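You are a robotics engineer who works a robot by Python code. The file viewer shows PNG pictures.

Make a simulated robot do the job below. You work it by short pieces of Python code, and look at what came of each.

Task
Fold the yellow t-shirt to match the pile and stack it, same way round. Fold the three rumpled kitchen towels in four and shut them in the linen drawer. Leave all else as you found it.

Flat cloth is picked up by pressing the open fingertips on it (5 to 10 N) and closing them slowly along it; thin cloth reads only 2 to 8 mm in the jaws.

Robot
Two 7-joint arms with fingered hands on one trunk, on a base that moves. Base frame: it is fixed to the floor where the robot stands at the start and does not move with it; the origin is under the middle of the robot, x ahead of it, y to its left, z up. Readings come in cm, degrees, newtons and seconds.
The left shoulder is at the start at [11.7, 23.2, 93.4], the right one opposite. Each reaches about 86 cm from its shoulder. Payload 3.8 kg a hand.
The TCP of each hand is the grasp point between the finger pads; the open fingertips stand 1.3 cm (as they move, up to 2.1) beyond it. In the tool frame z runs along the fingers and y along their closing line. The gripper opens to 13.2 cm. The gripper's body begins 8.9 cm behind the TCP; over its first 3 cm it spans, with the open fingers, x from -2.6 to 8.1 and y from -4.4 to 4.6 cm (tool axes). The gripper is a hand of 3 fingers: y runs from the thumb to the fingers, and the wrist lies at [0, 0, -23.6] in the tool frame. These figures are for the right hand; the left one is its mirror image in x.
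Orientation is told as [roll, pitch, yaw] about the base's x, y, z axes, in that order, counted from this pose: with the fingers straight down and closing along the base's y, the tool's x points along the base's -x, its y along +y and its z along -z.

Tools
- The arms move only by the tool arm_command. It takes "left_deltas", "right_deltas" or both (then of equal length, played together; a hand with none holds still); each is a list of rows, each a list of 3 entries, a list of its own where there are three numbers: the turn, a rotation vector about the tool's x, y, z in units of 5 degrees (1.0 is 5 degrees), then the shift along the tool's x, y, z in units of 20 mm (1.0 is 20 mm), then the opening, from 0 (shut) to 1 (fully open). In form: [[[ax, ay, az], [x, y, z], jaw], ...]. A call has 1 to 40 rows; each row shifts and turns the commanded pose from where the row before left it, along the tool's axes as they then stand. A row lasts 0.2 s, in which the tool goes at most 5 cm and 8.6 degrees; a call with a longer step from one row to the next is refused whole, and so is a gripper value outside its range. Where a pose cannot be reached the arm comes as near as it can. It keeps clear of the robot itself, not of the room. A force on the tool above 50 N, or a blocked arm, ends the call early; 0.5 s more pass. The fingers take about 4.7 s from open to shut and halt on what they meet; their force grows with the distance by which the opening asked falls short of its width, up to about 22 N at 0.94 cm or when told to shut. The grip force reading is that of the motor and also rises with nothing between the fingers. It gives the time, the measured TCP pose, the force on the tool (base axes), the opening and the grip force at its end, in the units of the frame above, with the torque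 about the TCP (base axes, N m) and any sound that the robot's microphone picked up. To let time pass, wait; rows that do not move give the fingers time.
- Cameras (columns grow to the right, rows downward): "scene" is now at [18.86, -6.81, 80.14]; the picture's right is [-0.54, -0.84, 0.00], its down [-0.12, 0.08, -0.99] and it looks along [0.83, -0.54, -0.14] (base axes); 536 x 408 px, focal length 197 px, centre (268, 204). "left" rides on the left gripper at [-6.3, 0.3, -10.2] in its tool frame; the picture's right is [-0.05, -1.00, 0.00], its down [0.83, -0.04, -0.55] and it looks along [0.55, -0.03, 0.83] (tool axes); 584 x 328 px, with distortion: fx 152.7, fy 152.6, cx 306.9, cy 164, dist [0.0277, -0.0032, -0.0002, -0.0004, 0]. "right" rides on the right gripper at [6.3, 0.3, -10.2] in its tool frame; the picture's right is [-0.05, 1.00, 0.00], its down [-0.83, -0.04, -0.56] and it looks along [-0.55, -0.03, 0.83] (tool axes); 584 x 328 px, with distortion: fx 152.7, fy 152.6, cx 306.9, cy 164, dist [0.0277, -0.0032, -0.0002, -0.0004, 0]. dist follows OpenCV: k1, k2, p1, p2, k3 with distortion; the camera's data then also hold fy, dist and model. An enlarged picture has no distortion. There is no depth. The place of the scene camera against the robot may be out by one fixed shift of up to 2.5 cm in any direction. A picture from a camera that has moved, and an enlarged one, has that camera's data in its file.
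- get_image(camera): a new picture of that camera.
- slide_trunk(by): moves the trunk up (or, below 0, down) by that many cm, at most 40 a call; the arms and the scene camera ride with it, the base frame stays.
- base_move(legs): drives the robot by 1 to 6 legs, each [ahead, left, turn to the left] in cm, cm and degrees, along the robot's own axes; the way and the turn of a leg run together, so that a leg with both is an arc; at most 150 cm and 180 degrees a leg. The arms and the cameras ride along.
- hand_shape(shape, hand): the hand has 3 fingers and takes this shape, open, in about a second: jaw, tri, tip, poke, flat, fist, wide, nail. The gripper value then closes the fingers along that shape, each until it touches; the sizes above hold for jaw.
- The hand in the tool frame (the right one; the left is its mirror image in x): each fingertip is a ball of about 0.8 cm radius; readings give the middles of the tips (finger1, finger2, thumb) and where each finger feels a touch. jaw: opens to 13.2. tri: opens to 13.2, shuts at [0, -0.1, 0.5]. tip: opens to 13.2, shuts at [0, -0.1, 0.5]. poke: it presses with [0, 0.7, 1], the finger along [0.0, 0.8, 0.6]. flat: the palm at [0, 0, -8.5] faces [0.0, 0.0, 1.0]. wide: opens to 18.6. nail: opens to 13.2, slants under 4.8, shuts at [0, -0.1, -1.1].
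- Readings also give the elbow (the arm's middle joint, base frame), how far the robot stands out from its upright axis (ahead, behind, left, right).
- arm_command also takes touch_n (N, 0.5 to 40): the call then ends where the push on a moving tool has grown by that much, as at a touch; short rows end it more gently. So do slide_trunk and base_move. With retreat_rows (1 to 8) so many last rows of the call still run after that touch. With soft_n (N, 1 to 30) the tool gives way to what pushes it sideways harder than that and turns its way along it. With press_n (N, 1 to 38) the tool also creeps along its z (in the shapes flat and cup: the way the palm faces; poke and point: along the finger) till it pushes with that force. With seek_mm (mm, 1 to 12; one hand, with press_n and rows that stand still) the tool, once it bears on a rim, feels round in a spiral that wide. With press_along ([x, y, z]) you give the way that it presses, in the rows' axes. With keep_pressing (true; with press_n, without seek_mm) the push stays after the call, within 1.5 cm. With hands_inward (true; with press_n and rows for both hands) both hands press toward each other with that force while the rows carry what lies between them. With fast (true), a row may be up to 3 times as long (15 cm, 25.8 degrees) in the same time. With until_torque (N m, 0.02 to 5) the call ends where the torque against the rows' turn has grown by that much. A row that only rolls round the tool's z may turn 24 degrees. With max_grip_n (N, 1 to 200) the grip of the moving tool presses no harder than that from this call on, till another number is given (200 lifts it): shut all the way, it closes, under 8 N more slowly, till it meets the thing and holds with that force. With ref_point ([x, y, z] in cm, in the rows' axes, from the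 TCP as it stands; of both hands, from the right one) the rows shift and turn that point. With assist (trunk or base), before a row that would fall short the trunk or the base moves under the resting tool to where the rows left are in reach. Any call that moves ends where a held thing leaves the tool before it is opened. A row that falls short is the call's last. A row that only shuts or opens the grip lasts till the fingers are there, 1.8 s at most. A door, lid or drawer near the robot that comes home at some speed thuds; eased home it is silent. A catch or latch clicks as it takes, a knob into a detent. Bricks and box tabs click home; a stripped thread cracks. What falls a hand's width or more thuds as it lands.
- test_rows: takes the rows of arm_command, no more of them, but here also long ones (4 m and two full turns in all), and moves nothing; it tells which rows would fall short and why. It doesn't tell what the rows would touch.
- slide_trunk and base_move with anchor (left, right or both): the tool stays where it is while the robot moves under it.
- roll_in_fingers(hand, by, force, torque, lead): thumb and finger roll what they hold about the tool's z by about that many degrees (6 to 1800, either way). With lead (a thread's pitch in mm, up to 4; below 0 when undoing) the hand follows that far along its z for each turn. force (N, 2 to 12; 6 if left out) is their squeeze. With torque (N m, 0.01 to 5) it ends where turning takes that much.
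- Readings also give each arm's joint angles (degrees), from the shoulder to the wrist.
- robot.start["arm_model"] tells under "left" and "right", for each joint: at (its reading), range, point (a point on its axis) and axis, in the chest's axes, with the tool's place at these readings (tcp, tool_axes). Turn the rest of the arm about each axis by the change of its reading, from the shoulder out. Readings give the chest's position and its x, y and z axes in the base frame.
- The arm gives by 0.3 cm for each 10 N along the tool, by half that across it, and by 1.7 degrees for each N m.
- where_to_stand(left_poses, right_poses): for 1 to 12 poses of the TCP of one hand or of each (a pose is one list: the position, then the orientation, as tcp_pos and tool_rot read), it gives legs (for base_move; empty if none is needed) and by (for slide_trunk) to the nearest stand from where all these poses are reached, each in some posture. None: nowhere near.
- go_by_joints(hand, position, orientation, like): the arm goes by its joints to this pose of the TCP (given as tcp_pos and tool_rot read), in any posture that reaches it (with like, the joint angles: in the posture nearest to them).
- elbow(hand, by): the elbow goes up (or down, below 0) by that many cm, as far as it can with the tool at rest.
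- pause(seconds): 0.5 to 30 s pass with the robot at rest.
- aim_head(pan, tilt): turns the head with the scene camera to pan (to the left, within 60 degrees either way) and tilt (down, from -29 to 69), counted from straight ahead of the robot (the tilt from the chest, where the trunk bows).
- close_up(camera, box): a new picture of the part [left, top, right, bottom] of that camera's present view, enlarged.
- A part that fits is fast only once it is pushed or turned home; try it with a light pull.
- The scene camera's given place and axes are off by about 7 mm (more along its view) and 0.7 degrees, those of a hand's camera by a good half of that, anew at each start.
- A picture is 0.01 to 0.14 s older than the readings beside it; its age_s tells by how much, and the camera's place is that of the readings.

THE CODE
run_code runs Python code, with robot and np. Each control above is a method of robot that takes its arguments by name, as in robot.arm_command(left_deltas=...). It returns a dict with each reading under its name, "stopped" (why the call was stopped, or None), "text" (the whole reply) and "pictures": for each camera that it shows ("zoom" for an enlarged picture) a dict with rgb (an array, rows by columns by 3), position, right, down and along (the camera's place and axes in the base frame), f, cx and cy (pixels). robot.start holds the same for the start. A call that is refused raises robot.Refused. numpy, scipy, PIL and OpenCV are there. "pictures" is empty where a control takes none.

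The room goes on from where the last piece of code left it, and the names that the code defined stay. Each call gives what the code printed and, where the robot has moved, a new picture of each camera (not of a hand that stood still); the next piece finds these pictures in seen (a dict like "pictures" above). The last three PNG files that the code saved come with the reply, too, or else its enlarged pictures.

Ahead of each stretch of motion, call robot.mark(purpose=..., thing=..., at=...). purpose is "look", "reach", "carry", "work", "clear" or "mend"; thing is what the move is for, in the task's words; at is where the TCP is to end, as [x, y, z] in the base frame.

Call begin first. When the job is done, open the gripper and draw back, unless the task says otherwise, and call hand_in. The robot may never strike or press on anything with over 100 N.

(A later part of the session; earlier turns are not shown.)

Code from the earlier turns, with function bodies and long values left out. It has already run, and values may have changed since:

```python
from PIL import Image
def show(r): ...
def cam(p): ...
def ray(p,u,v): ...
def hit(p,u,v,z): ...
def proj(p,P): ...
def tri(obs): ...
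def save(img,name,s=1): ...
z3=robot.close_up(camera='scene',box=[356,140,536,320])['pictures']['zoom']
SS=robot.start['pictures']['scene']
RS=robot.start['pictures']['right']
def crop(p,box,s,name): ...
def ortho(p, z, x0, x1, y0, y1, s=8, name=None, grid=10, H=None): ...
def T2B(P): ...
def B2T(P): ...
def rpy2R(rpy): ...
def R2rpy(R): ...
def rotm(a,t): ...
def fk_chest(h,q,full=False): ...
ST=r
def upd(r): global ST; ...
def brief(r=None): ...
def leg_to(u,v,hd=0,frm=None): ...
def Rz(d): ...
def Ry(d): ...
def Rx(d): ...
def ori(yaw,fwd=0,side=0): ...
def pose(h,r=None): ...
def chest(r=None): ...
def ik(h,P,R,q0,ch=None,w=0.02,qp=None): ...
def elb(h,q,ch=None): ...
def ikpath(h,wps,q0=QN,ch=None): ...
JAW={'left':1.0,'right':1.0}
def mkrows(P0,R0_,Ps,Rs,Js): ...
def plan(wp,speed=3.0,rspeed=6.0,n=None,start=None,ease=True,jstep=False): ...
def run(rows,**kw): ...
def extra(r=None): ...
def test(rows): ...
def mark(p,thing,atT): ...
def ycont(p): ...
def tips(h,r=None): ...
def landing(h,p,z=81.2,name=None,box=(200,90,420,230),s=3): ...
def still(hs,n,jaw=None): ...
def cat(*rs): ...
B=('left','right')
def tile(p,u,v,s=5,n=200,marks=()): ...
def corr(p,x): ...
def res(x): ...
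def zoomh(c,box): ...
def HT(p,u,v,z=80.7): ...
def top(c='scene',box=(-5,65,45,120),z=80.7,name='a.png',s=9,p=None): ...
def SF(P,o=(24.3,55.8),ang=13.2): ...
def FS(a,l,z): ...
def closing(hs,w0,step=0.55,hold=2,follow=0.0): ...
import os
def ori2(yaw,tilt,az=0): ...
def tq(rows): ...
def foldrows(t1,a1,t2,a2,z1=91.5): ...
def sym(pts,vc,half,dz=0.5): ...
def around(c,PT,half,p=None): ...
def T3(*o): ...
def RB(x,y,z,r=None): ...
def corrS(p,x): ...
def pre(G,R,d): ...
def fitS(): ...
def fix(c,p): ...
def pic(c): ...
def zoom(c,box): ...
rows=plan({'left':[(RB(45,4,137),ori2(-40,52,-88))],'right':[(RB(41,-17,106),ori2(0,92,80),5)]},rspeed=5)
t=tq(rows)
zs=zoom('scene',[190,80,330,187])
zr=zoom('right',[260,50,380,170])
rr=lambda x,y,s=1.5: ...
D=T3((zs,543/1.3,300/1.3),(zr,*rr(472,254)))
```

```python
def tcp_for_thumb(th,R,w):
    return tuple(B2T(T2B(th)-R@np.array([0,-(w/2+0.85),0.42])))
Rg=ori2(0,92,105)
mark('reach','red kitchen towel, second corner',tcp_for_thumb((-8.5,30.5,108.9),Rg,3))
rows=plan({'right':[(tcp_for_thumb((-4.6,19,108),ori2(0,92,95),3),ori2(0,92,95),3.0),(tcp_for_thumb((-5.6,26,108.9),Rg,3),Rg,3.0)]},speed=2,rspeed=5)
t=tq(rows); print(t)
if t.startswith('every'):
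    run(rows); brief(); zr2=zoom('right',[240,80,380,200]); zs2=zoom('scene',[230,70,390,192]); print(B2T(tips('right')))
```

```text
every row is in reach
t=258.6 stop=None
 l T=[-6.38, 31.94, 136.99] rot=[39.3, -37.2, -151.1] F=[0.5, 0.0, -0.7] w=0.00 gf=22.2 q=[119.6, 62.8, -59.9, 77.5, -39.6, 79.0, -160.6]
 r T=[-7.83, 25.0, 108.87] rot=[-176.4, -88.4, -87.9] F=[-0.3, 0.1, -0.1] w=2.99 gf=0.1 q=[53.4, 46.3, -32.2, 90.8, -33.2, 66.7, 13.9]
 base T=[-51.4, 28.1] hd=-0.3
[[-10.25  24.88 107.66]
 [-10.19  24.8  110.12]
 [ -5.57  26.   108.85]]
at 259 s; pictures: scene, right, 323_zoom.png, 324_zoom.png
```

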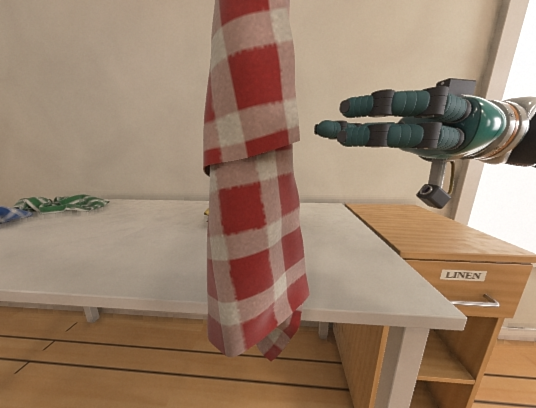

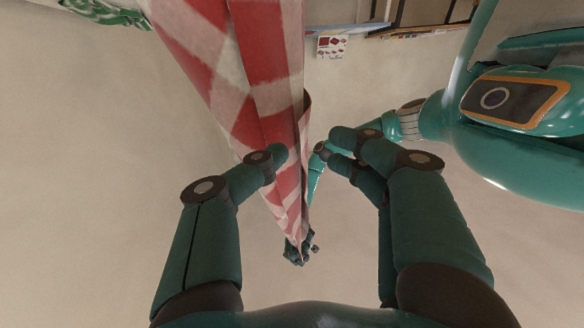

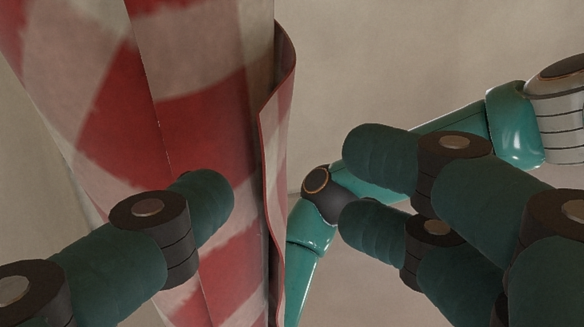

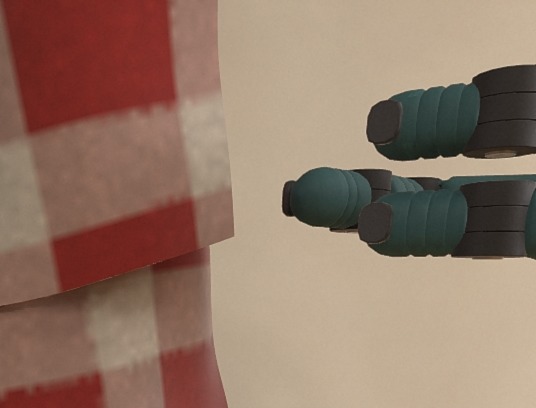

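```python
D=T3((zs2,235,236),(zr2,259,112)); TH_=T3((zs2,321,197),(zr2,203,201)); p2=T3((zs2,195,247),(zr2,276,90)); print(D,TH_,p2)
print(T3((zr,*rr(472,254)),(zr2,259,112)))
off=B2T(tips('right'))[2]-TH_[0]; Dh=D[0]+off; print('D as the arm counts',Dh)
```

```text
(array([ -8.1,  28.4, 107.2]), [0.33, 0.33]) (array([ -6. ,  25.7, 108.3]), [0.24, 0.24]) (array([ -9. ,  29.6, 106.9]), [0.38, 0.38])
(array([ -8.2,  28.5, 107.6]), [0.1, 0.1])
D as the arm counts [ -7.67  28.7  107.75]
at 259 s; pictures: none, as the robot has not moved
```

```python
rows=plan({'right':[(tcp_for_thumb((-7.0,29.0,109.4),Rg,3),Rg,3.0),(tcp_for_thumb((-8.2,30.7,109.4),Rg,3),Rg,3.0)]},n=7)
run(rows); zr2=zoom('right',[240,80,380,200])
run(closing(['right'],3.0,step=0.55,follow=0.35,hold=3)); brief(); zs2=zoom('scene',[200,70,360,192]); zr3=zoom('right',[240,80,380,200])
```

```text
t=262.2 stop=None
 l T=[-6.38, 31.95, 136.99] rot=[39.3, -37.2, -151.1] F=[0.5, 0.1, -0.6] w=0.00 gf=21.8 q=[119.6, 62.8, -59.9, 77.5, -39.6, 79.0, -160.6]
 r T=[-9.54, 29.88, 109.44] rot=[-177.2, -87.9, -87.0] F=[-0.2, 0.1, -0.1] w=0.00 gf=11.8 q=[54.9, 43.0, -35.2, 95.6, -36.2, 58.9, 16.6]
 base T=[-51.4, 28.1] hd=-0.3
at 262 s; pictures: scene, right, 327_zoom.png, 329_zoom.png, 330_zoom.png
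```

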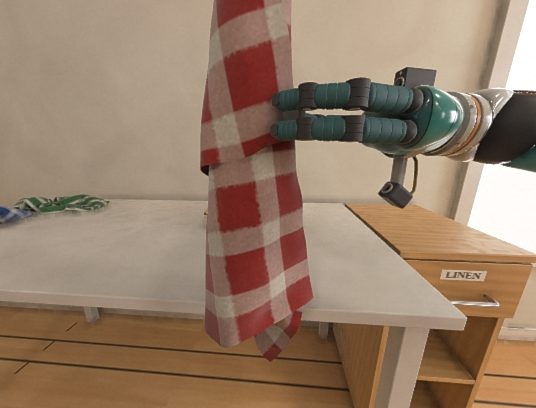

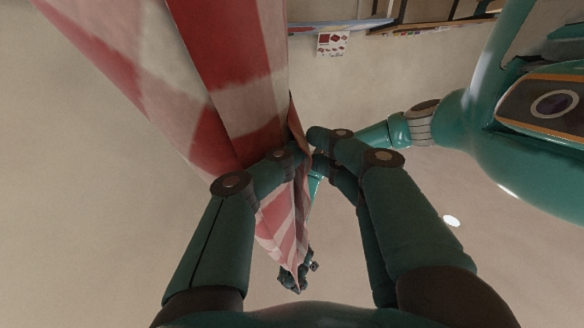

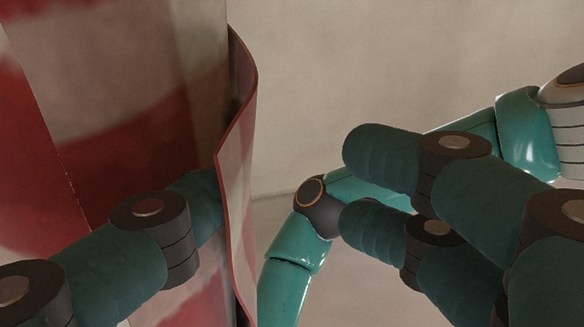

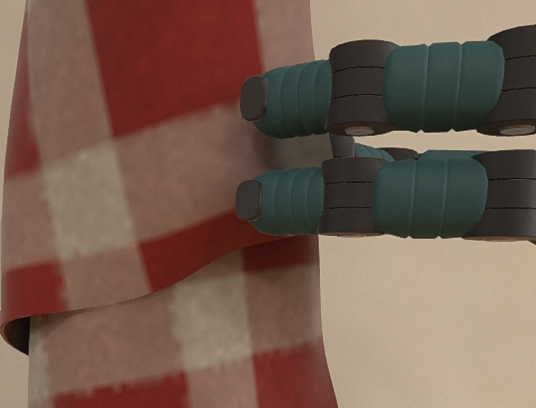

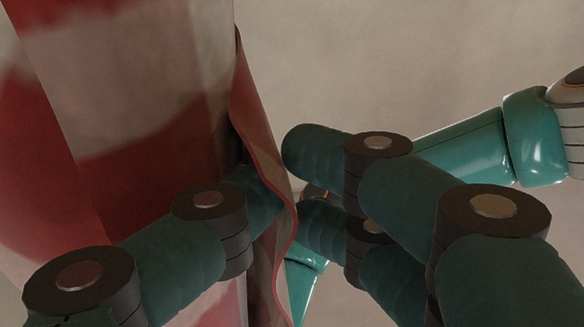

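```python
print(ST['right_fingertips']); run(still(['right'],4,jaw=0)); brief(); print(ST['text']); zr3=zoom('right',[240,80,380,200])
```

```text
[[1.21, 0.71, 0.76], [-1.16, 0.7, 0.67], [0.05, -0.9, 0.57]]
t=264.2 stop=None
 l T=[-6.38, 31.95, 136.99] rot=[39.3, -37.2, -151.1] F=[0.6, 0.1, -0.6] w=0.00 gf=22.1 q=[119.6, 62.8, -59.9, 77.5, -39.6, 79.0, -160.6]
 r T=[-9.54, 29.88, 109.44] rot=[-177.1, -87.9, -87.2] F=[-0.6, 0.0, -0.1] w=0.00 gf=22.3 q=[54.9, 43.0, -35.2, 95.6, -36.2, 59.0, 16.6]
 base T=[-51.4, 28.1] hd=-0.3
time_s: 264.2
left_tcp_pos: [42.91, 21.76, 136.99]
left_tool_rot: [39.3, -37.2, -151.1]
left_wrist_force: [0.6, 0.1, -0.6]
left_mean force: [0.51, 0.03, -0.64]
left_wrist_torque: [-0.03, 0.1, -0.05]
left_gripper_width: 0.0
left_gripper_force: 22.1
left_shape: tip
left_fingertips: [[-1.15, 0.01, 0.27], [1.15, 0.53, 0.69], [0.01, -0.23, 0.28]]
left_joint angles: [119.6, 62.8, -59.9, 77.5, -39.6, 79.0, -160.6]
left_elbow: [31.0, 60.1, 134.39]
right_tcp_pos: [39.46, 20.22, 109.44]
right_tool_rot: [-177.1, -87.9, -87.2]
right_wrist_force: [-0.6, 0.0, -0.1]
right_mean force: [-0.4, 0.19, -0.2]
right_wrist_torque: [-0.01, -0.01, -0.07]
right_gripper_width: 0.0
right_gripper_force: 22.3
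right_shape: jaw
right_fingertips: [[1.18, 0.56, 0.67], [-1.26, 0.49, 0.62], [-0.01, -0.59, 0.52]]
right_joint angles: [54.9, 43.0, -35.2, 95.6, -36.2, 59.0, 16.6]
right_elbow: [17.19, -18.9, 102.1]
right joints allow a turn about the tool's z of: [230.0, -210.0]
trunk travel left (down, up): [-46.9, 1.3]
robot x, y, heading: [-2.19, 25.18, -9.5]
stands out: [54.0, 28.0, 47.0, 48.0]
chest position: [-2.94, 25.44, 117.29]
chest axes: [[0.9696, -0.1603, -0.1847], [0.1631, 0.9866, 0.0], [0.1823, -0.0301, 0.9828]]
head pan, tilt: [4.9, 14.9]
at 264 s; pictures: scene, 333_zoom.png
```

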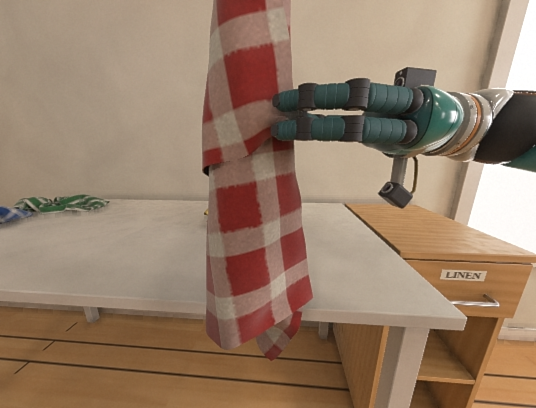

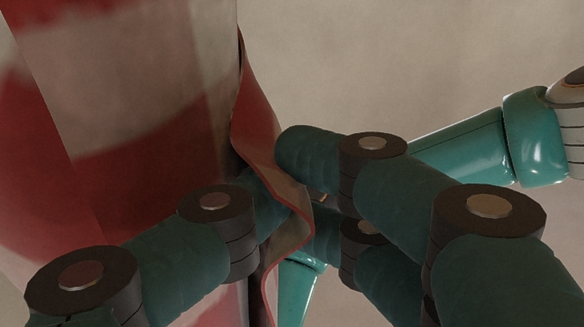

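```python
mark('work','spread the red kitchen towel',RB(44,-13,121))
rows=plan({'left':[(RB(45,7,132),ori2(20,38,-70)),(RB(44.5,11,126),ori2(80,24,-45)),(RB(44,13.5,121),ori(90,20,0))],
           'right':[(RB(40,-5,110.5),ori2(0,75,92)),(RB(41.5,-11,115.5),ori2(15,45,70)),(RB(44,-13.3,121),ori(90,20,12))]},speed=2,rspeed=7.5)
t=tq(rows); print(t)
if t.startswith('every'): run(rows); upd(robot.pause(seconds=1)); brief(); extra()
```

```text
every row is in reach
t=271.8 stop=None
 l T=[-7.45, 41.33, 121.04] rot=[-20.3, -0.2, 80.7] F=[0.1, -0.3, -0.5] w=0.00 gf=22.0 q=[152.6, 65.0, -110.1, 107.8, -61.6, 75.2, 63.7]
 r T=[-7.42, 14.52, 120.94] rot=[-20.3, -11.7, 83.1] F=[-0.2, 0.6, -0.1] w=0.00 gf=22.0 q=[107.9, 68.7, -52.3, 109.9, -76.5, 94.5, 70.3]
 base T=[-51.4, 28.1] hd=-0.3
  | left_mean force: [0.12, -0.34, -0.48]
  | right_mean force: [-0.17, 0.47, -0.22]
at 272 s; pictures: scene, right, left
```

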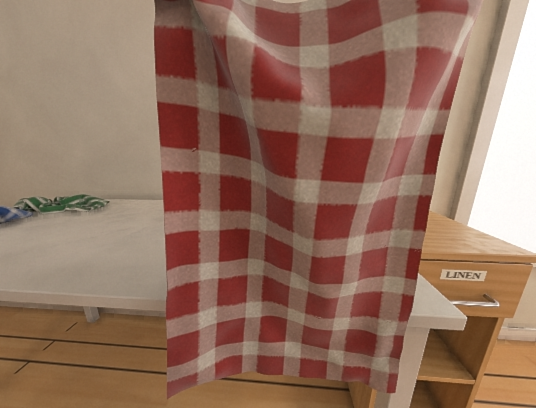

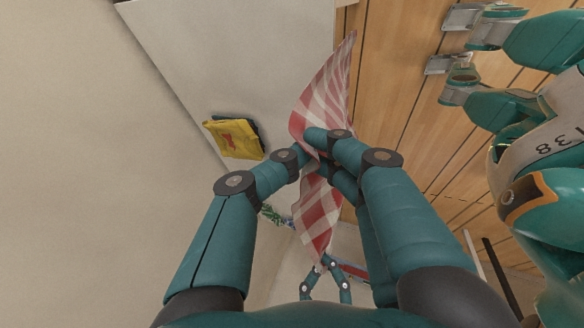

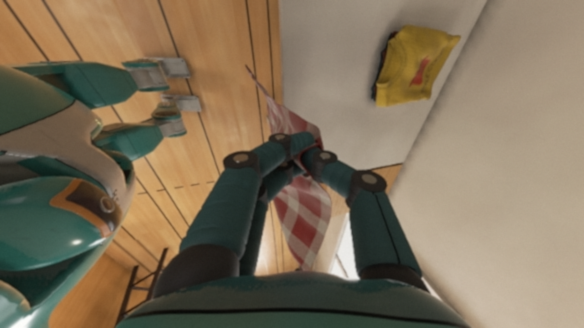

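```python
S=pic('scene'); Rr=pic('right'); Ll=pic('left')
bl=T3((S,167,397),(Ll,247,66)); br=T3((S,393,395),(Rr,355,30)); print(bl,br,np.linalg.norm(bl[0]-br[0]))
def two(pts,vc,half,side=(0,10),yaw=(90,90),dz=0.4):
    return {'left':[((u,vc+half,z),ori(yaw[0],f,-side[0])) for u,z,f in pts],'right':[((u,vc-half,z+dz),ori(yaw[1],f,side[1])) for u,z,f in pts]}
mark('work','lay the red kitchen towel on the table',RB(48,-14.2,112))
rows=plan(two([(-4,112,20)],28,14.2,side=(4,10)),speed=2)
print(tq(rows)); run(rows); brief()
```

```text
(array([-10.1,  44.8,  73.4]), [0.36, 0.36]) (array([-4.7, 12.9, 70.1]), [0.53, 0.53]) 32.52168507319386
every row is in reach
t=275.4 stop=None
 l T=[-4.07, 42.17, 111.98] rot=[-19.8, 3.9, 80.4] F=[-0.2, -0.3, -0.3] w=0.00 gf=21.9 q=[141.7, 66.1, -113.1, 112.0, -70.7, 62.2, 66.2]
 r T=[-4.03, 13.84, 112.42] rot=[-20.1, -10.2, 82.5] F=[-0.3, 0.5, -0.1] w=0.00 gf=21.8 q=[99.5, 68.2, -58.0, 112.4, -85.7, 86.4, 68.7]
 base T=[-51.4, 28.1] hd=-0.3
at 275 s; pictures: scene, right, left
```

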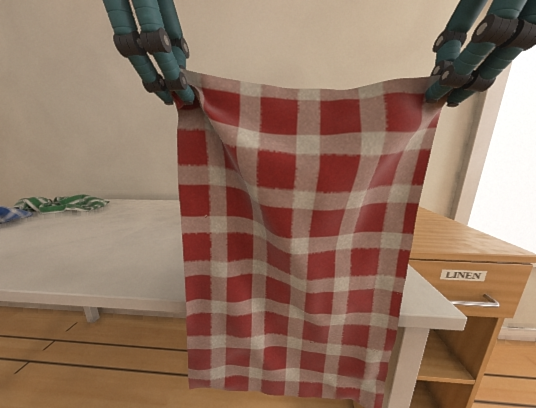

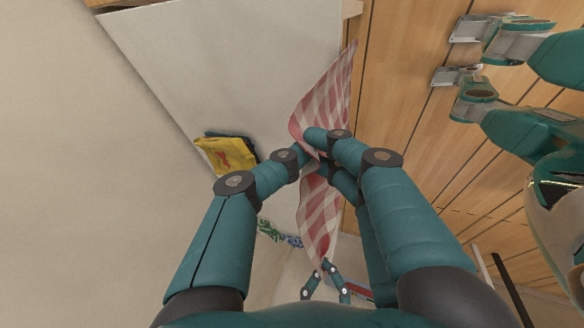

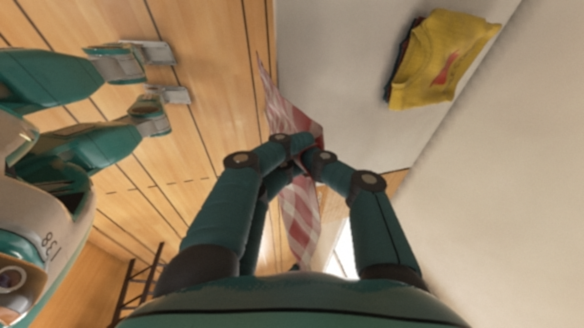

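```python
mark('work','lay the red kitchen towel on the table',(40,5.3,98.4))
upd(robot.base_move(legs=[[1.5,-8.6,0.3],[16.6,0,0]])); upd(robot.aim_head(pan=0,tilt=42)); brief()
rows=plan(two([(27,105,30),(40,98,42)],19.5,14.3,side=(4,8)),speed=2)
t=tq(rows); print(t)
if t.startswith('every'): run(rows); brief(); S=top(box=(-8,45,-5,45),s=11,z=80.4)
```

```text
t=279.8 stop=None
 l T=[13.94, 33.97, 111.96] rot=[-19.8, 3.9, 80.6] F=[-0.3, -0.4, -0.5] w=0.00 gf=22.1 q=[141.6, 66.1, -113.1, 111.9, -70.7, 62.1, 66.1]
 r T=[14.09, 5.65, 112.41] rot=[-20.1, -10.2, 82.7] F=[0.1, 0.5, -0.1] w=0.00 gf=21.7 q=[99.5, 68.2, -58.0, 112.4, -85.7, 86.4, 68.8]
 base T=[-34.0, 20.1] hd=-0.3
every row is in reach
t=283.6 stop=None
 l T=[40.02, 33.77, 98.11] rot=[-42.1, 3.5, 79.5] F=[-0.2, -0.4, -0.1] w=0.00 gf=22.0 q=[113.1, 40.0, -117.6, 67.3, -96.1, 32.9, 65.4]
 r T=[40.0, 5.22, 98.51] rot=[-42.4, -7.3, 83.8] F=[-0.1, 0.3, 0.2] w=0.00 gf=22.1 q=[87.4, 44.3, -68.0, 68.8, -119.9, 53.8, 50.9]
 base T=[-34.0, 20.1] hd=-0.3
at 284 s; pictures: scene, right, left, a.png
```

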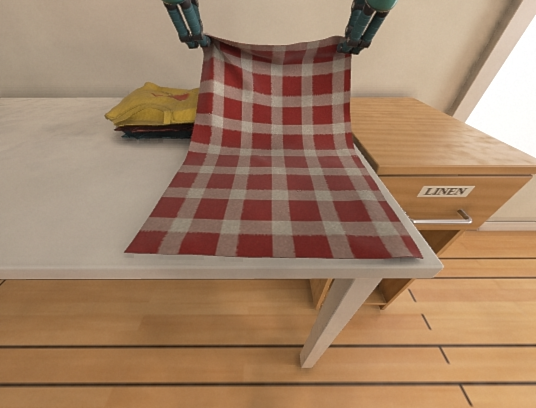

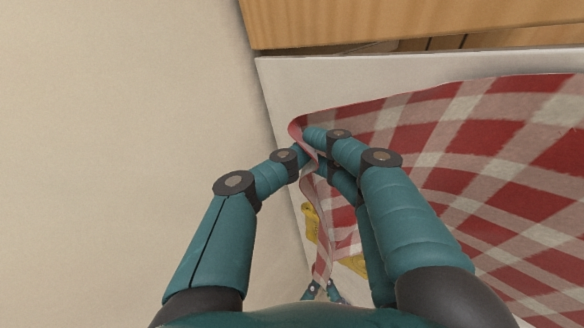

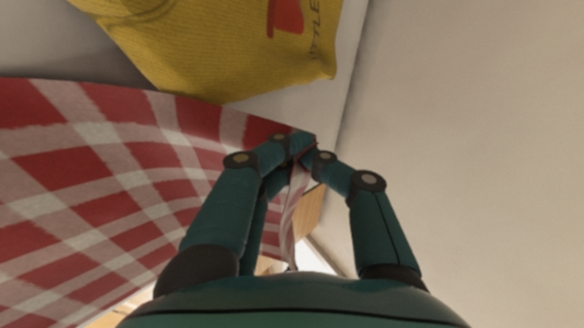

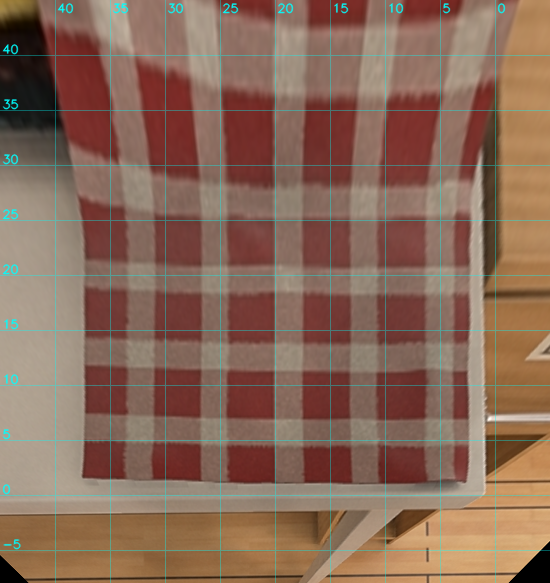

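```python
mark('work','fold the red kitchen towel in half',(3.6,5.2,83.4))
rows=plan(two([(28,101.5,38),(15,98,35),(6.8,89,32),(3.8,83.0,30)],19.5,14.6,side=(14,16)),speed=2.2)
t=tq(rows); print(t)
if t.startswith('every'): run(rows); brief(); S=top(box=(-8,45,-5,45),s=11,z=80.4)
```

```text
every row is in reach
t=288.7 stop=None
 l T=[3.76, 34.07, 82.93] rot=[-30.5, 13.5, 76.9] F=[0.3, -0.2, -0.2] w=0.00 gf=21.6 q=[93.9, 62.4, -117.7, 138.9, -162.3, 56.5, 126.4]
 r T=[3.7, 4.97, 83.5] rot=[-30.5, -15.3, 84.9] F=[-0.4, 0.0, 0.3] w=0.00 gf=21.6 q=[56.0, 68.6, -73.9, 140.0, -152.3, 64.3, 95.8]
 base T=[-34.0, 20.1] hd=-0.3
at 289 s; pictures: scene, right, left, a.png
```

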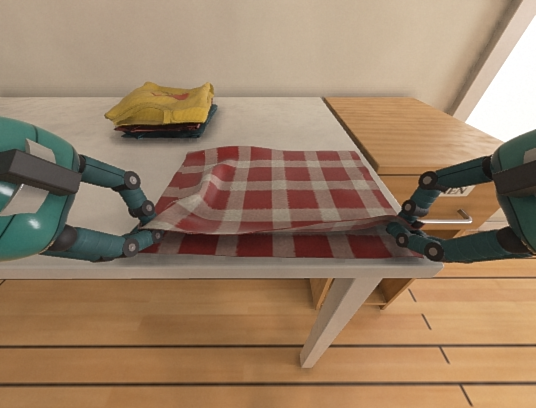

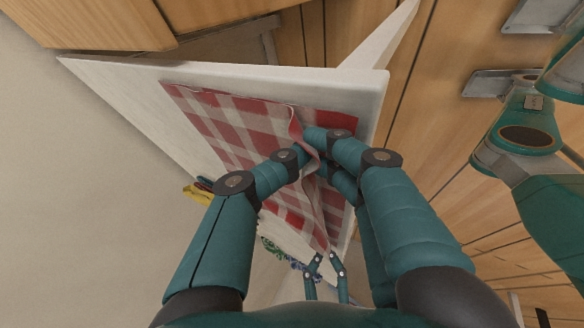

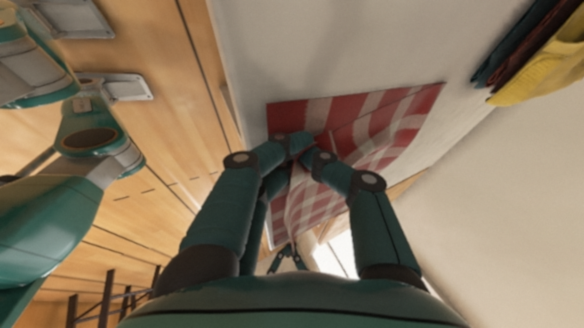

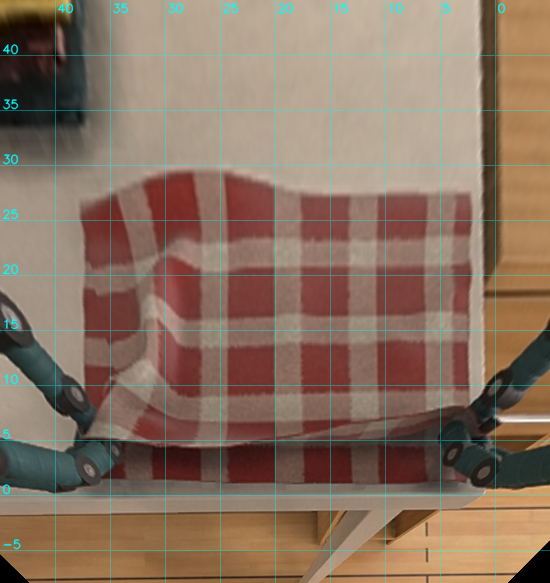

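```python
run(plan({'left':[((3.2,36.0,82.5),ori(90,30,-14))]},n=4),touch_n=2); brief()
mark('clear','red kitchen towel',(0,2,90))
run(still(B,3,jaw=2.2))
rows=plan({'left':[((1.2,37.2,85),ori(90,28,-14),3.0),((3,38,90),ori(90,15,-12),4.6)],'right':[((1.6,3.8,85.6),ori(90,28,16),3.0),((4,3,90),ori(90,15,12),4.6)]},speed=1.8)
print(tq(rows)); run(rows); brief(); S=top(box=(-8,45,-5,45),s=11,z=80.5)
```

```text
STOPPED stopped in row 4 (left hand): the force on the tool changed by as much as was asked; the commanded pose now lies on the row's line, as far along as the tool got
t=290.2 stop=stopped in row 4 (left hand): the force on the tool changed by as much as was asked; the commanded pose now lies on the row's line, as far along as the tool got
 l T=[3.45, 35.04, 82.7] rot=[-30.5, 13.5, 76.9] F=[-0.2, -2.0, -0.3] w=0.00 gf=22.2 q=[90.5, 65.3, -115.3, 139.6, -162.8, 56.4, 123.3]
 r T=[3.72, 5.1, 83.57] rot=[-30.5, -15.3, 85.0] F=[0.0, 1.4, -0.1] w=0.00 gf=22.3 q=[56.2, 68.4, -73.8, 140.1, -152.2, 64.5, 95.8]
 base T=[-34.0, 20.1] hd=-0.3
every row is in reach
t=296.3 stop=None
 l T=[2.91, 37.99, 90.06] rot=[-15.3, 11.9, 79.3] F=[0.0, -0.3, -0.5] w=4.54 gf=0.0 q=[34.2, 47.6, -19.1, 137.3, -121.9, 104.8, 62.3]
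 r T=[3.96, 3.02, 90.04] rot=[-15.3, -12.1, 82.6] F=[-0.2, 0.1, 0.0] w=4.57 gf=0.0 q=[39.1, 50.8, -25.4, 135.2, -120.4, 100.0, 65.8]
 base T=[-34.0, 20.1] hd=-0.3
at 296 s; pictures: scene, right, left, a.png
```

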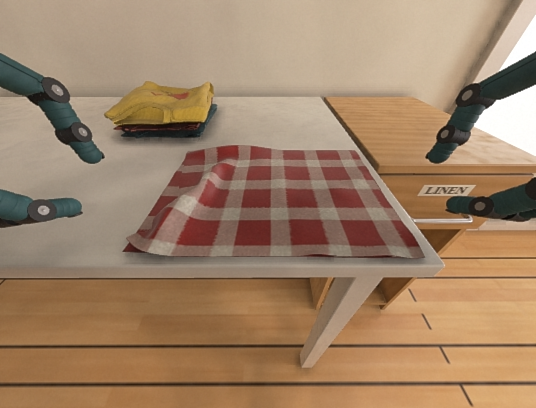

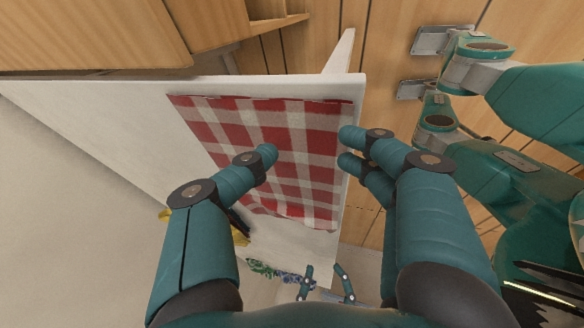

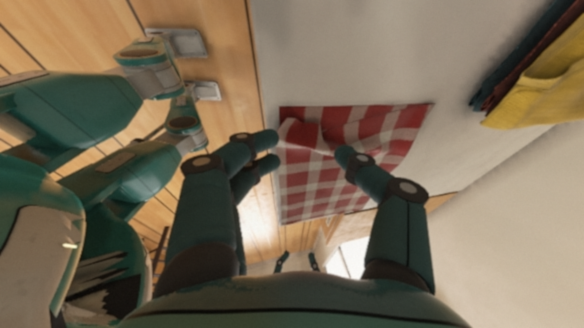

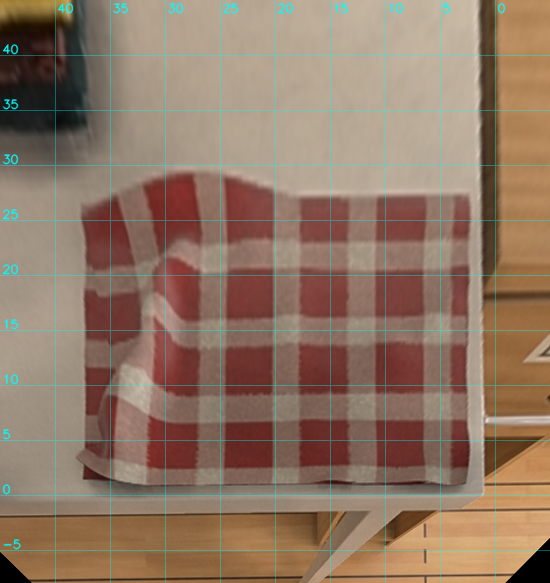

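```python
zs=zoom('scene',[375,150,536,272]); save(zs['rgb'],'a.png',1.6)
z3c=fix('scene',z3); SSc=fix('scene',SS)
Rr=pic('right'); print(proj(Rr,T2B([[18,-12,68.5],[18,-26,68.5]])))
save(z3['rgb'][150:408,220:536],'b.png',2)
```

```text
[[216.75 -96.54]
 [522.98 926.73]]
at 296 s; pictures: a.png, b.png
```

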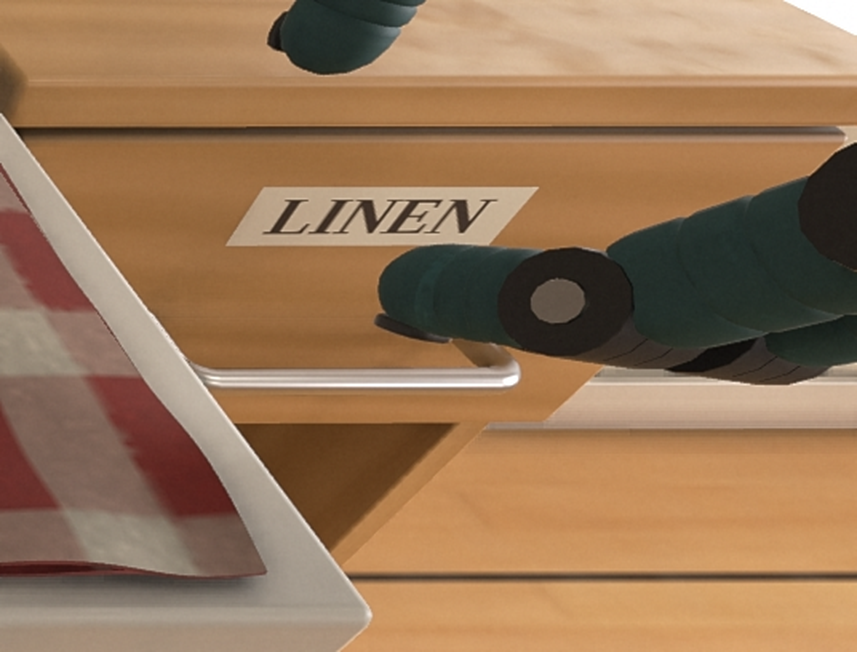

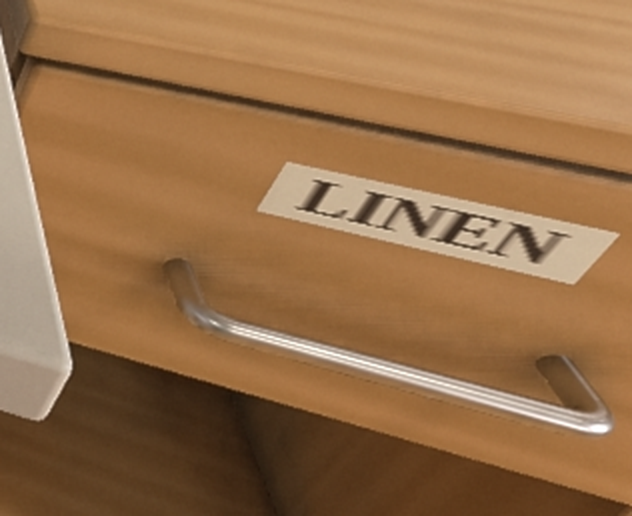

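```python
b=lambda x,y:(z3c,220+x/2,150+y/2); a=lambda x,y:(zs,x/1.6,y/1.6); RSc=fix('right',RS)
print('bar R',T3(b(598,420),a(508,377),(SSc,291,219)),T3(b(598,420),(RSc,276,222)))
print('bar L',T3(b(205,317),a(208,377),(SSc,241,225)),T3(b(205,317),(RSc,331,226)))
print('post R',T3(b(552,365),a(463,341),(RSc,275,229)))
print('label TL',T3(b(289,163),a(263,187),(SSc,241,191.5)),'TR',T3(b(619,234),a(539,187),(SSc,280,190.5)))
print('front top R',T3(a(846,137),(SSc,312,181)),'bottom R',T3(a(548,421),(SSc,311,236)))
```

```text
bar R (array([ 19.3, -25.3,  67.6]), [0.22, 0.23, 0.37]) (array([ 18.3, -24.4,  67.8]), [0.59, 0.59])
bar L (array([ 18.7, -11.6,  67.8]), [0.4, 0.33, 0.18]) (array([ 18.4, -11.1,  67.6]), [0.4, 0.4])
post R (array([ 21.4, -24.6,  67.5]), [0.63, 0.13, 0.56])
label TL (array([ 22.3, -12.6,  75.1]), [0.12, 0.13, 0.25]) TR (array([ 22.5, -23.6,  75.1]), [0.1, 0.11, 0.21])
front top R (array([ 22.7, -34.1,  77.5]), [0.29, 0.29]) bottom R (array([ 22.8, -34.7,  60.8]), [0.27, 0.27])
at 296 s; pictures: none, as the robot has not moved
```

```python
Rh=ori2(90,65,0)
mark('reach','linen drawer handle',(19.2,-18.2,67.4))
rows=plan({'right':[((5,-8,88.5),ori2(90,25,10),5),((8,-17,79),ori2(90,50,0),5),((12,-18.2,70.8),Rh,5)]},speed=2.8)
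full=plan({'right':[((5,-8,88.5),ori2(90,25,10),5),((8,-17,79),ori2(90,50,0),5),((12,-18.2,70.8),Rh,5),((19.2,-18.2,67.4),Rh),((-13,-18.2,67.4),Rh)]},speed=2.8)
print(tq(full)); t=tq(rows); print(t)
if t.startswith('every'): run(rows); brief()
```

```text
every row is in reach
every row is in reach
t=299.8 stop=None
 l T=[2.92, 38.01, 90.08] rot=[-15.4, 11.9, 79.3] F=[-0.1, -0.3, -0.4] w=4.54 gf=0.0 q=[34.1, 47.6, -19.2, 137.2, -122.0, 104.7, 62.2]
 r T=[11.97, -18.29, 70.81] rot=[-64.8, 0.3, 80.8] F=[-0.7, 0.1, -0.4] w=4.93 gf=0.1 q=[-6.3, 23.4, 1.2, 98.8, -159.1, 17.0, 2.5]
 base T=[-34.0, 20.1] hd=-0.3
at 300 s; pictures: scene, right
```

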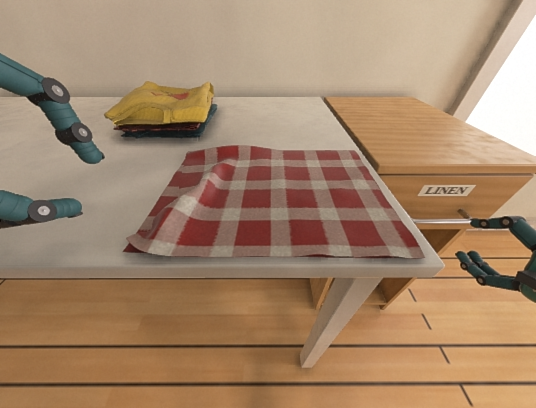

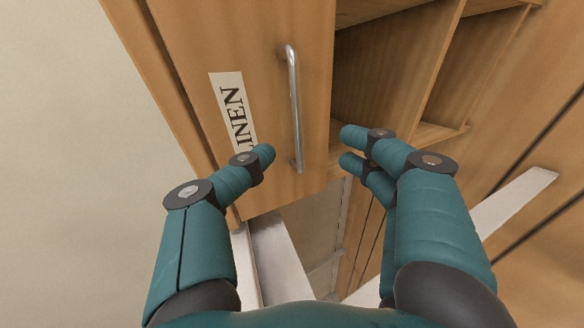

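```python
Rr=pic('right'); print(proj(Rr,T2B([[18.6,-24.5,67.7],[18.6,-11.6,67.7]])))
br=T3((Rr,291,52),b(598,420),a(508,377)); bl=T3((Rr,300,170),b(205,317),a(208,377)); print(br,bl)
o,d=ray(Rr,296,110); 
for u in (18,18.6,19.2): 
    oo=B2T(o); dd=B2T(o+d)-oo; print(oo+dd*(u-oo[0])/dd[0])
```

```text
[[300.61  51.05]
 [307.76 171.49]]
(array([ 18.7, -24.4,  68.3]), [0.26, 0.08, 0.25]) (array([ 18.8, -11.6,  68.2]), [0.6, 0.53, 0.33])
[ 18.   -19.91  68.83]
[ 18.6  -19.75  68.6 ]
[ 19.2  -19.59  68.38]
at 300 s; pictures: none, as the robot has not moved
```

```python
def grip(hs,follow=0.0,press=None,w0=None,maxtry=3):
    w0=w0 or JAW[hs[0]]*13.2
    kw={'press_n':press} if press else {}
    run(closing(hs,w0,step=0.55,follow=follow,hold=2),**kw)
    for _ in range(maxtry):
        if all(ST[h+'_gripper_force']>20 for h in hs): break
        run(still(hs,3,jaw=0),**kw)
    brief()
run(plan({'right':[((19.4,-18.2,68.1),Rh,3.5)]},n=7)); brief(); grip(['right'])
mark('work','pull the linen drawer open',(-1,-18.2,68.1))
p=B2T(ST['right_tcp_pos'])
run(plan({'right':[((p[0]-20,p[1],p[2]),Rh)]},speed=1.6),soft_n=8); brief(); extra()
```

```text
t=301.7 stop=None
 l T=[2.92, 38.01, 90.05] rot=[-15.4, 11.9, 79.3] F=[0.2, -0.1, 0.0] w=4.54 gf=0.0 q=[33.9, 47.6, -19.3, 137.1, -122.1, 104.6, 62.1]
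 r T=[19.46, -18.28, 68.15] rot=[-65.3, -0.2, 80.7] F=[-0.1, -0.2, 0.1] w=3.46 gf=0.1 q=[7.3, 19.5, 3.5, 81.3, -145.1, 14.4, -16.1]
 base T=[-34.0, 20.1] hd=-0.3
t=304.8 stop=None
 l T=[2.93, 38.01, 90.04] rot=[-15.4, 11.9, 79.3] F=[0.2, -0.2, -0.1] w=4.54 gf=0.0 q=[33.9, 47.6, -19.3, 137.1, -122.1, 104.6, 62.1]
 r T=[19.58, -18.2, 68.2] rot=[-65.3, -0.3, 80.8] F=[2.6, -0.3, 1.5] w=0.40 gf=21.4 q=[7.4, 19.5, 3.5, 81.2, -145.1, 14.5, -16.1]
 base T=[-34.0, 20.1] hd=-0.3
STOPPED stopped in row 3 (right hand): the held thing left the tool; the commanded pose is now the measured one
t=305.7 stop=stopped in row 3 (right hand): the held thing left the tool; the commanded pose is now the measured one
 l T=[2.94, 38.01, 90.06] rot=[-15.4, 11.9, 79.3] F=[0.2, -0.2, -0.1] w=4.54 gf=0.1 q=[33.9, 47.6, -19.3, 137.1, -122.1, 104.6, 62.1]
 r T=[19.08, -18.21, 68.15] rot=[-65.3, -0.3, 80.8] F=[2.0, 0.3, 1.6] w=0.11 gf=22.4 q=[6.6, 19.4, 3.6, 82.0, -144.9, 14.5, -16.3]
 base T=[-34.0, 20.1] hd=-0.3
  | right joints allow a turn about the tool's z of: [140.0, -180.0]
  | stopped in row 3 (right hand): the held thing left the tool; the commanded pose is now the measured one
at 306 s; pictures: scene, right
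```

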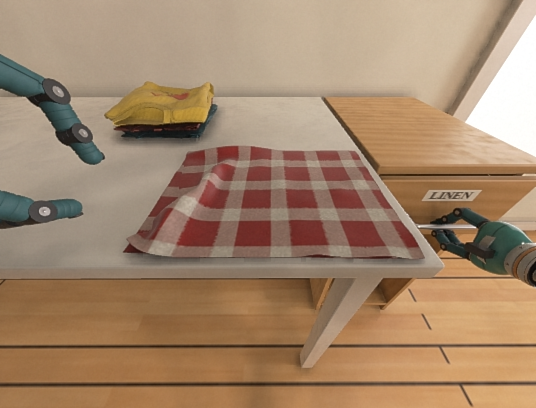

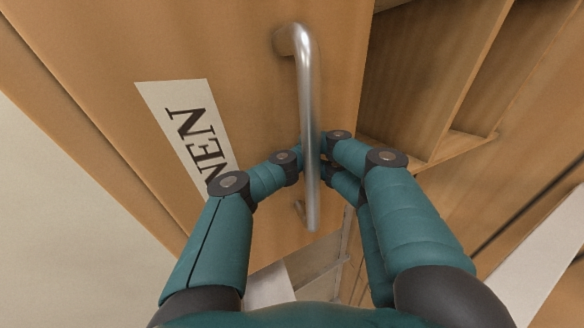

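```python
p=B2T(ST['right_tcp_pos'])
run(plan({'right':[((-1,p[1],p[2]),Rh)]},speed=1.6),soft_n=8); brief(); extra()
```

```text
t=309.1 stop=None
 l T=[2.95, 38.0, 90.05] rot=[-15.4, 11.9, 79.3] F=[0.2, -0.2, 0.0] w=4.54 gf=0.2 q=[33.9, 47.6, -19.2, 137.1, -122.1, 104.6, 62.1]
 r T=[-0.97, -18.28, 68.01] rot=[-65.1, -0.2, 80.6] F=[3.0, -1.0, -1.7] w=0.00 gf=22.1 q=[-25.1, 23.1, -1.0, 103.8, -138.0, 2.7, -19.4]
 base T=[-34.0, 20.1] hd=-0.3
  | right joints allow a turn about the tool's z of: [160.0, -180.0]
at 309 s; pictures: scene, right
```

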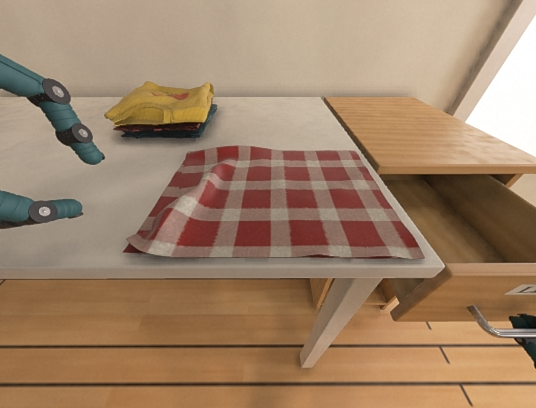

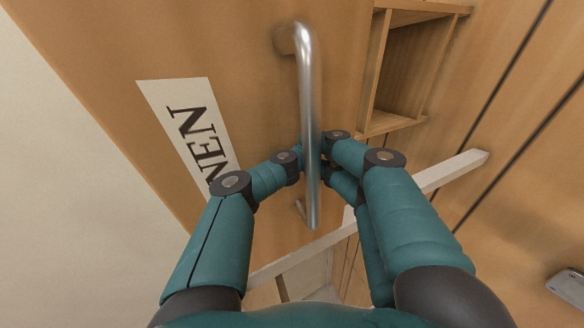

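```python
mark('work','pull the linen drawer open',(-14,-18.2,68.1))
p=B2T(ST['right_tcp_pos']); rows=plan({'right':[((-14,p[1],p[2]),Rh)]},speed=1.2); print(tq(rows))
run(rows,soft_n=8,touch_n=7); brief(); extra()
```

```text
every row is in reach
t=314.7 stop=None
 l T=[2.96, 37.96, 90.05] rot=[-15.4, 11.9, 79.3] F=[0.1, -0.2, -0.1] w=4.54 gf=0.1 q=[33.9, 47.6, -19.2, 137.1, -122.1, 104.6, 62.1]
 r T=[-14.01, -18.25, 67.94] rot=[-64.6, 0.0, 81.0] F=[3.4, -2.6, -6.9] w=0.00 gf=22.0 q=[-42.0, 32.9, -10.1, 106.3, -135.9, -17.3, -17.3]
 base T=[-34.0, 20.1] hd=-0.3
  | right joints allow a turn about the tool's z of: [210.0, -170.0]
at 315 s; pictures: scene, right
```

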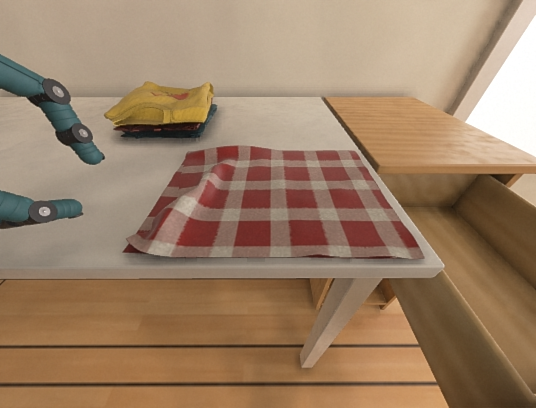

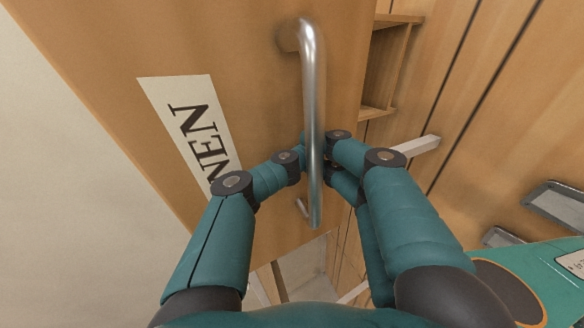

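```python
mark('clear','linen drawer handle',(-19,-18.2,71))
run(still(['right'],2,jaw=4.2))
lp=tuple(B2T(ST['left_tcp_pos'])); lR=pose('left')[1]
rows=plan({'right':[((-19,-18.5,70.5),Rh,4.4),((-17,-19,84),ori2(100,55,5),4.4),((-3,-15,95),ori2(135,30,5),4.4)],
           'left':[(lp,lR,4.4),((3.5,36,91),ori(75,12,-10),4.4),((4,32,92),ori(45,8,-8),4.4)]},speed=3,rspeed=7)
t=tq(rows); print(t)
if t.startswith('every'): run(rows); brief(); Rr=pic('right'); ortho(Rr,76,-20,35,-45,10,s=9,name='a.png',H=T2B,grid=5)
```

```text
right hand would fall short: row 9, 10, 11, 12, 13, 14, 15 (row 9: joint 1, 4 at its end (1 is at the shoulder); short by 2.0 cm and 5.0 degrees; the
at 317 s; pictures: scene, right
```

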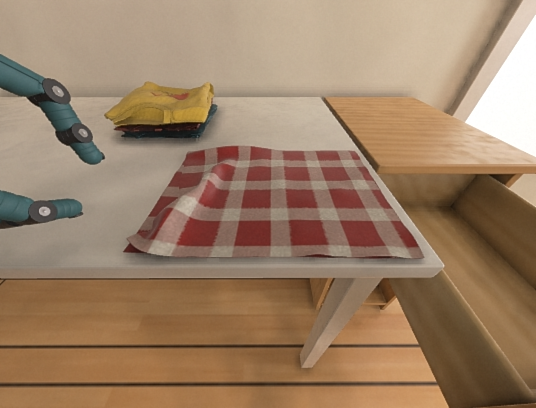

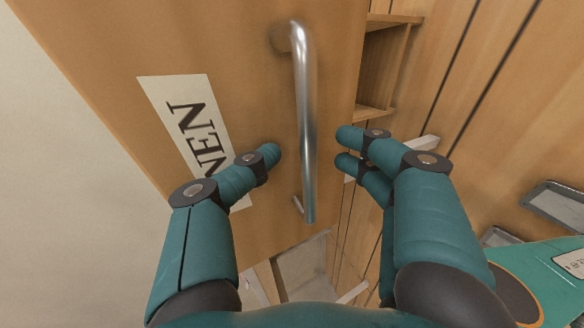

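```python
cands=[]
for mid in [[((-16,-22,80.5),ori2(90,58,0)),((-3,-20,86),ori2(110,55,5)),((12,-5,92),ori2(140,35,20))],
            [((-16,-26,80.5),ori2(90,50,-15)),((-3,-22,86),ori2(110,45,0)),((12,-5,92),ori2(140,30,20))],
            [((-16,-22,80.5),ori2(90,45,0)),((-3,-20,86),ori2(110,35,10)),((12,-5,92),ori2(140,22,25))],
            [((-16,-22,80.5),ori2(90,65,10)),((0,-20,85),ori2(110,60,25)),((14,-5,92),ori2(130,35,35))]]:
    w=[((-19,-18.5,70.5),Rh,4.4)]+[(p,R,4.4) for p,R in mid]+[((20.5,20,90),ori(180),4.4)]
    cands.append(w); print(tq(plan({'right':w},speed=3,rspeed=7)))
```

```text
every row is in reach
every row is in reach
every row is in reach
every row is in reach
at 317 s; pictures: scene
```

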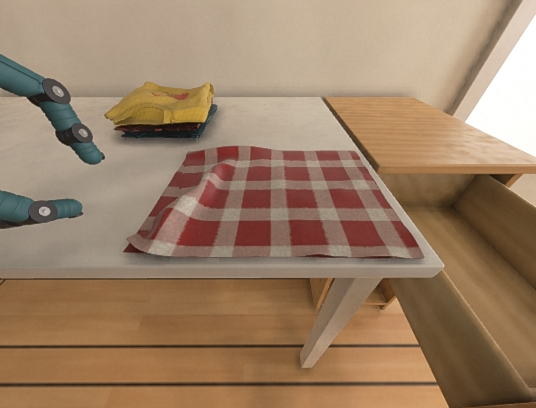

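```python
mark('reach','red kitchen towel, middle',(20.5,20,90))
wl=[(lp,lR,4.4),((3.5,37,90.5),ori(80,13,-11),4.4),((4,34,91),ori(60,9,-8),4.4),((4.5,27,91),ori(28,4,-4),4.4),((4.5,20,90),ori(0),4.4)]
rows=plan({'right':cands[2],'left':wl},speed=3,rspeed=7); t=tq(rows); print(t)
if t.startswith('every'):
    run(rows); brief(); Rr=pic('right'); Ll=pic('left')
    ortho(Rr,80.6,-3,32,-3,42,s=10,name='a.png',H=T2B,grid=5); ortho(Ll,80.6,-3,32,-3,42,s=10,name='b.png',H=T2B,grid=5)
    save(np.hstack([np.array(Image.open('a.png')),np.array(Image.open('b.png'))]),'a.png'); os.remove('b.png')
```

```text
every row is in reach
t=323.3 stop=None
 l T=[4.58, 20.04, 89.94] rot=[-0.2, 0.0, -9.1] F=[0.1, -0.1, -0.2] w=4.39 gf=0.2 q=[81.1, 31.0, -64.4, 106.1, -102.9, 97.3, -1.6]
 r T=[20.57, 20.04, 90.38] rot=[0.3, 0.1, 170.7] F=[-0.3, 0.1, 0.2] w=4.32 gf=0.1 q=[84.4, 18.2, -52.9, 62.5, -113.3, 99.2, -34.6]
 base T=[-34.0, 20.1] hd=-0.3
at 323 s; pictures: scene, right, left, a.png
```

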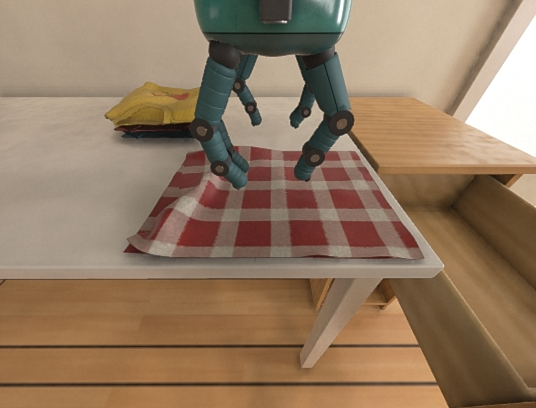

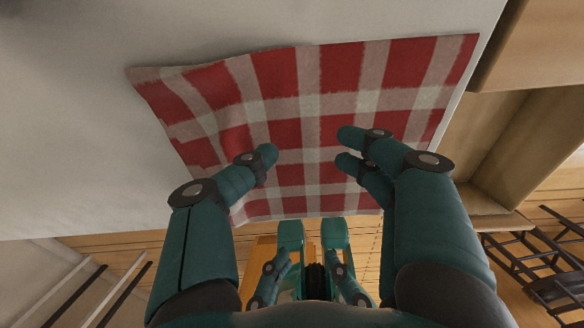

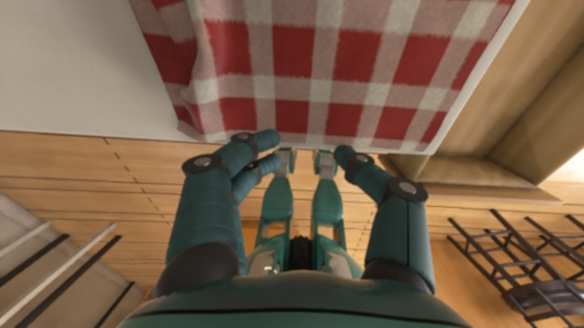

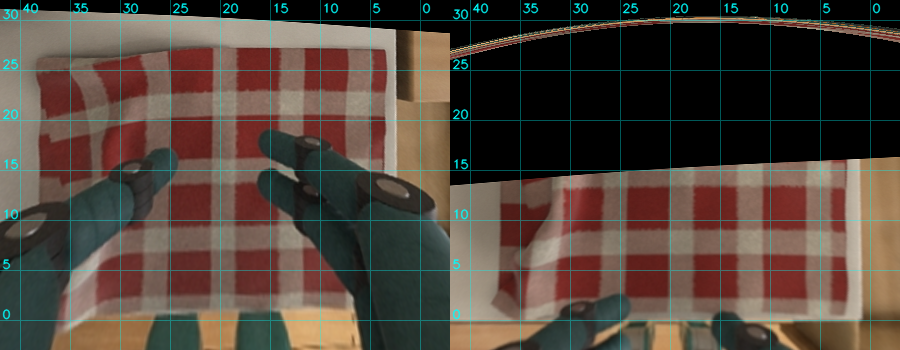

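```python
mark('reach','red kitchen towel, middle',(20.8,20.5,82))
run(plan({'left':[((4.4,19.8,82.0),ori(0),4.4)],'right':[((20.8,20.5,82.6),ori(180),4.4)]},speed=1.8))
run(still(B,6),press_n=7); brief(); grip(B,press=7); extra()
```

```text
t=326.9 stop=None
 l T=[4.36, 19.81, 81.55] rot=[0.2, 0.1, -9.1] F=[0.6, -0.2, 5.7] w=4.43 gf=0.0 q=[75.0, 28.4, -71.1, 101.5, -111.4, 90.4, -3.9]
 r T=[20.88, 20.56, 82.36] rot=[-0.3, -0.2, 170.6] F=[-0.2, 0.2, 5.2] w=4.39 gf=0.1 q=[79.4, 14.0, -55.6, 54.9, -117.3, 90.7, -38.5]
 base T=[-34.0, 20.1] hd=-0.3
t=332.2 stop=None
 l T=[4.36, 19.79, 81.27] rot=[0.3, -0.1, -9.1] F=[0.7, 1.6, 8.1] w=0.79 gf=21.9 q=[74.8, 28.2, -71.4, 101.2, -111.8, 90.2, -3.9]
 r T=[20.82, 20.58, 82.07] rot=[-0.1, -0.1, 170.7] F=[-0.1, -1.0, 6.5] w=0.76 gf=22.3 q=[79.3, 13.8, -56.0, 54.6, -117.4, 90.4, -38.5]
 base T=[-34.0, 20.1] hd=-0.3
  | left_mean force: [0.5, 0.91, 6.92]
  | right_mean force: [-0.51, -0.46, 6.99]
  | left joints allow a turn about the tool's z of: [170.0, -190.0]
  | right joints allow a turn about the tool's z of: [220.0, -130.0]
at 332 s; pictures: scene, right, left
```

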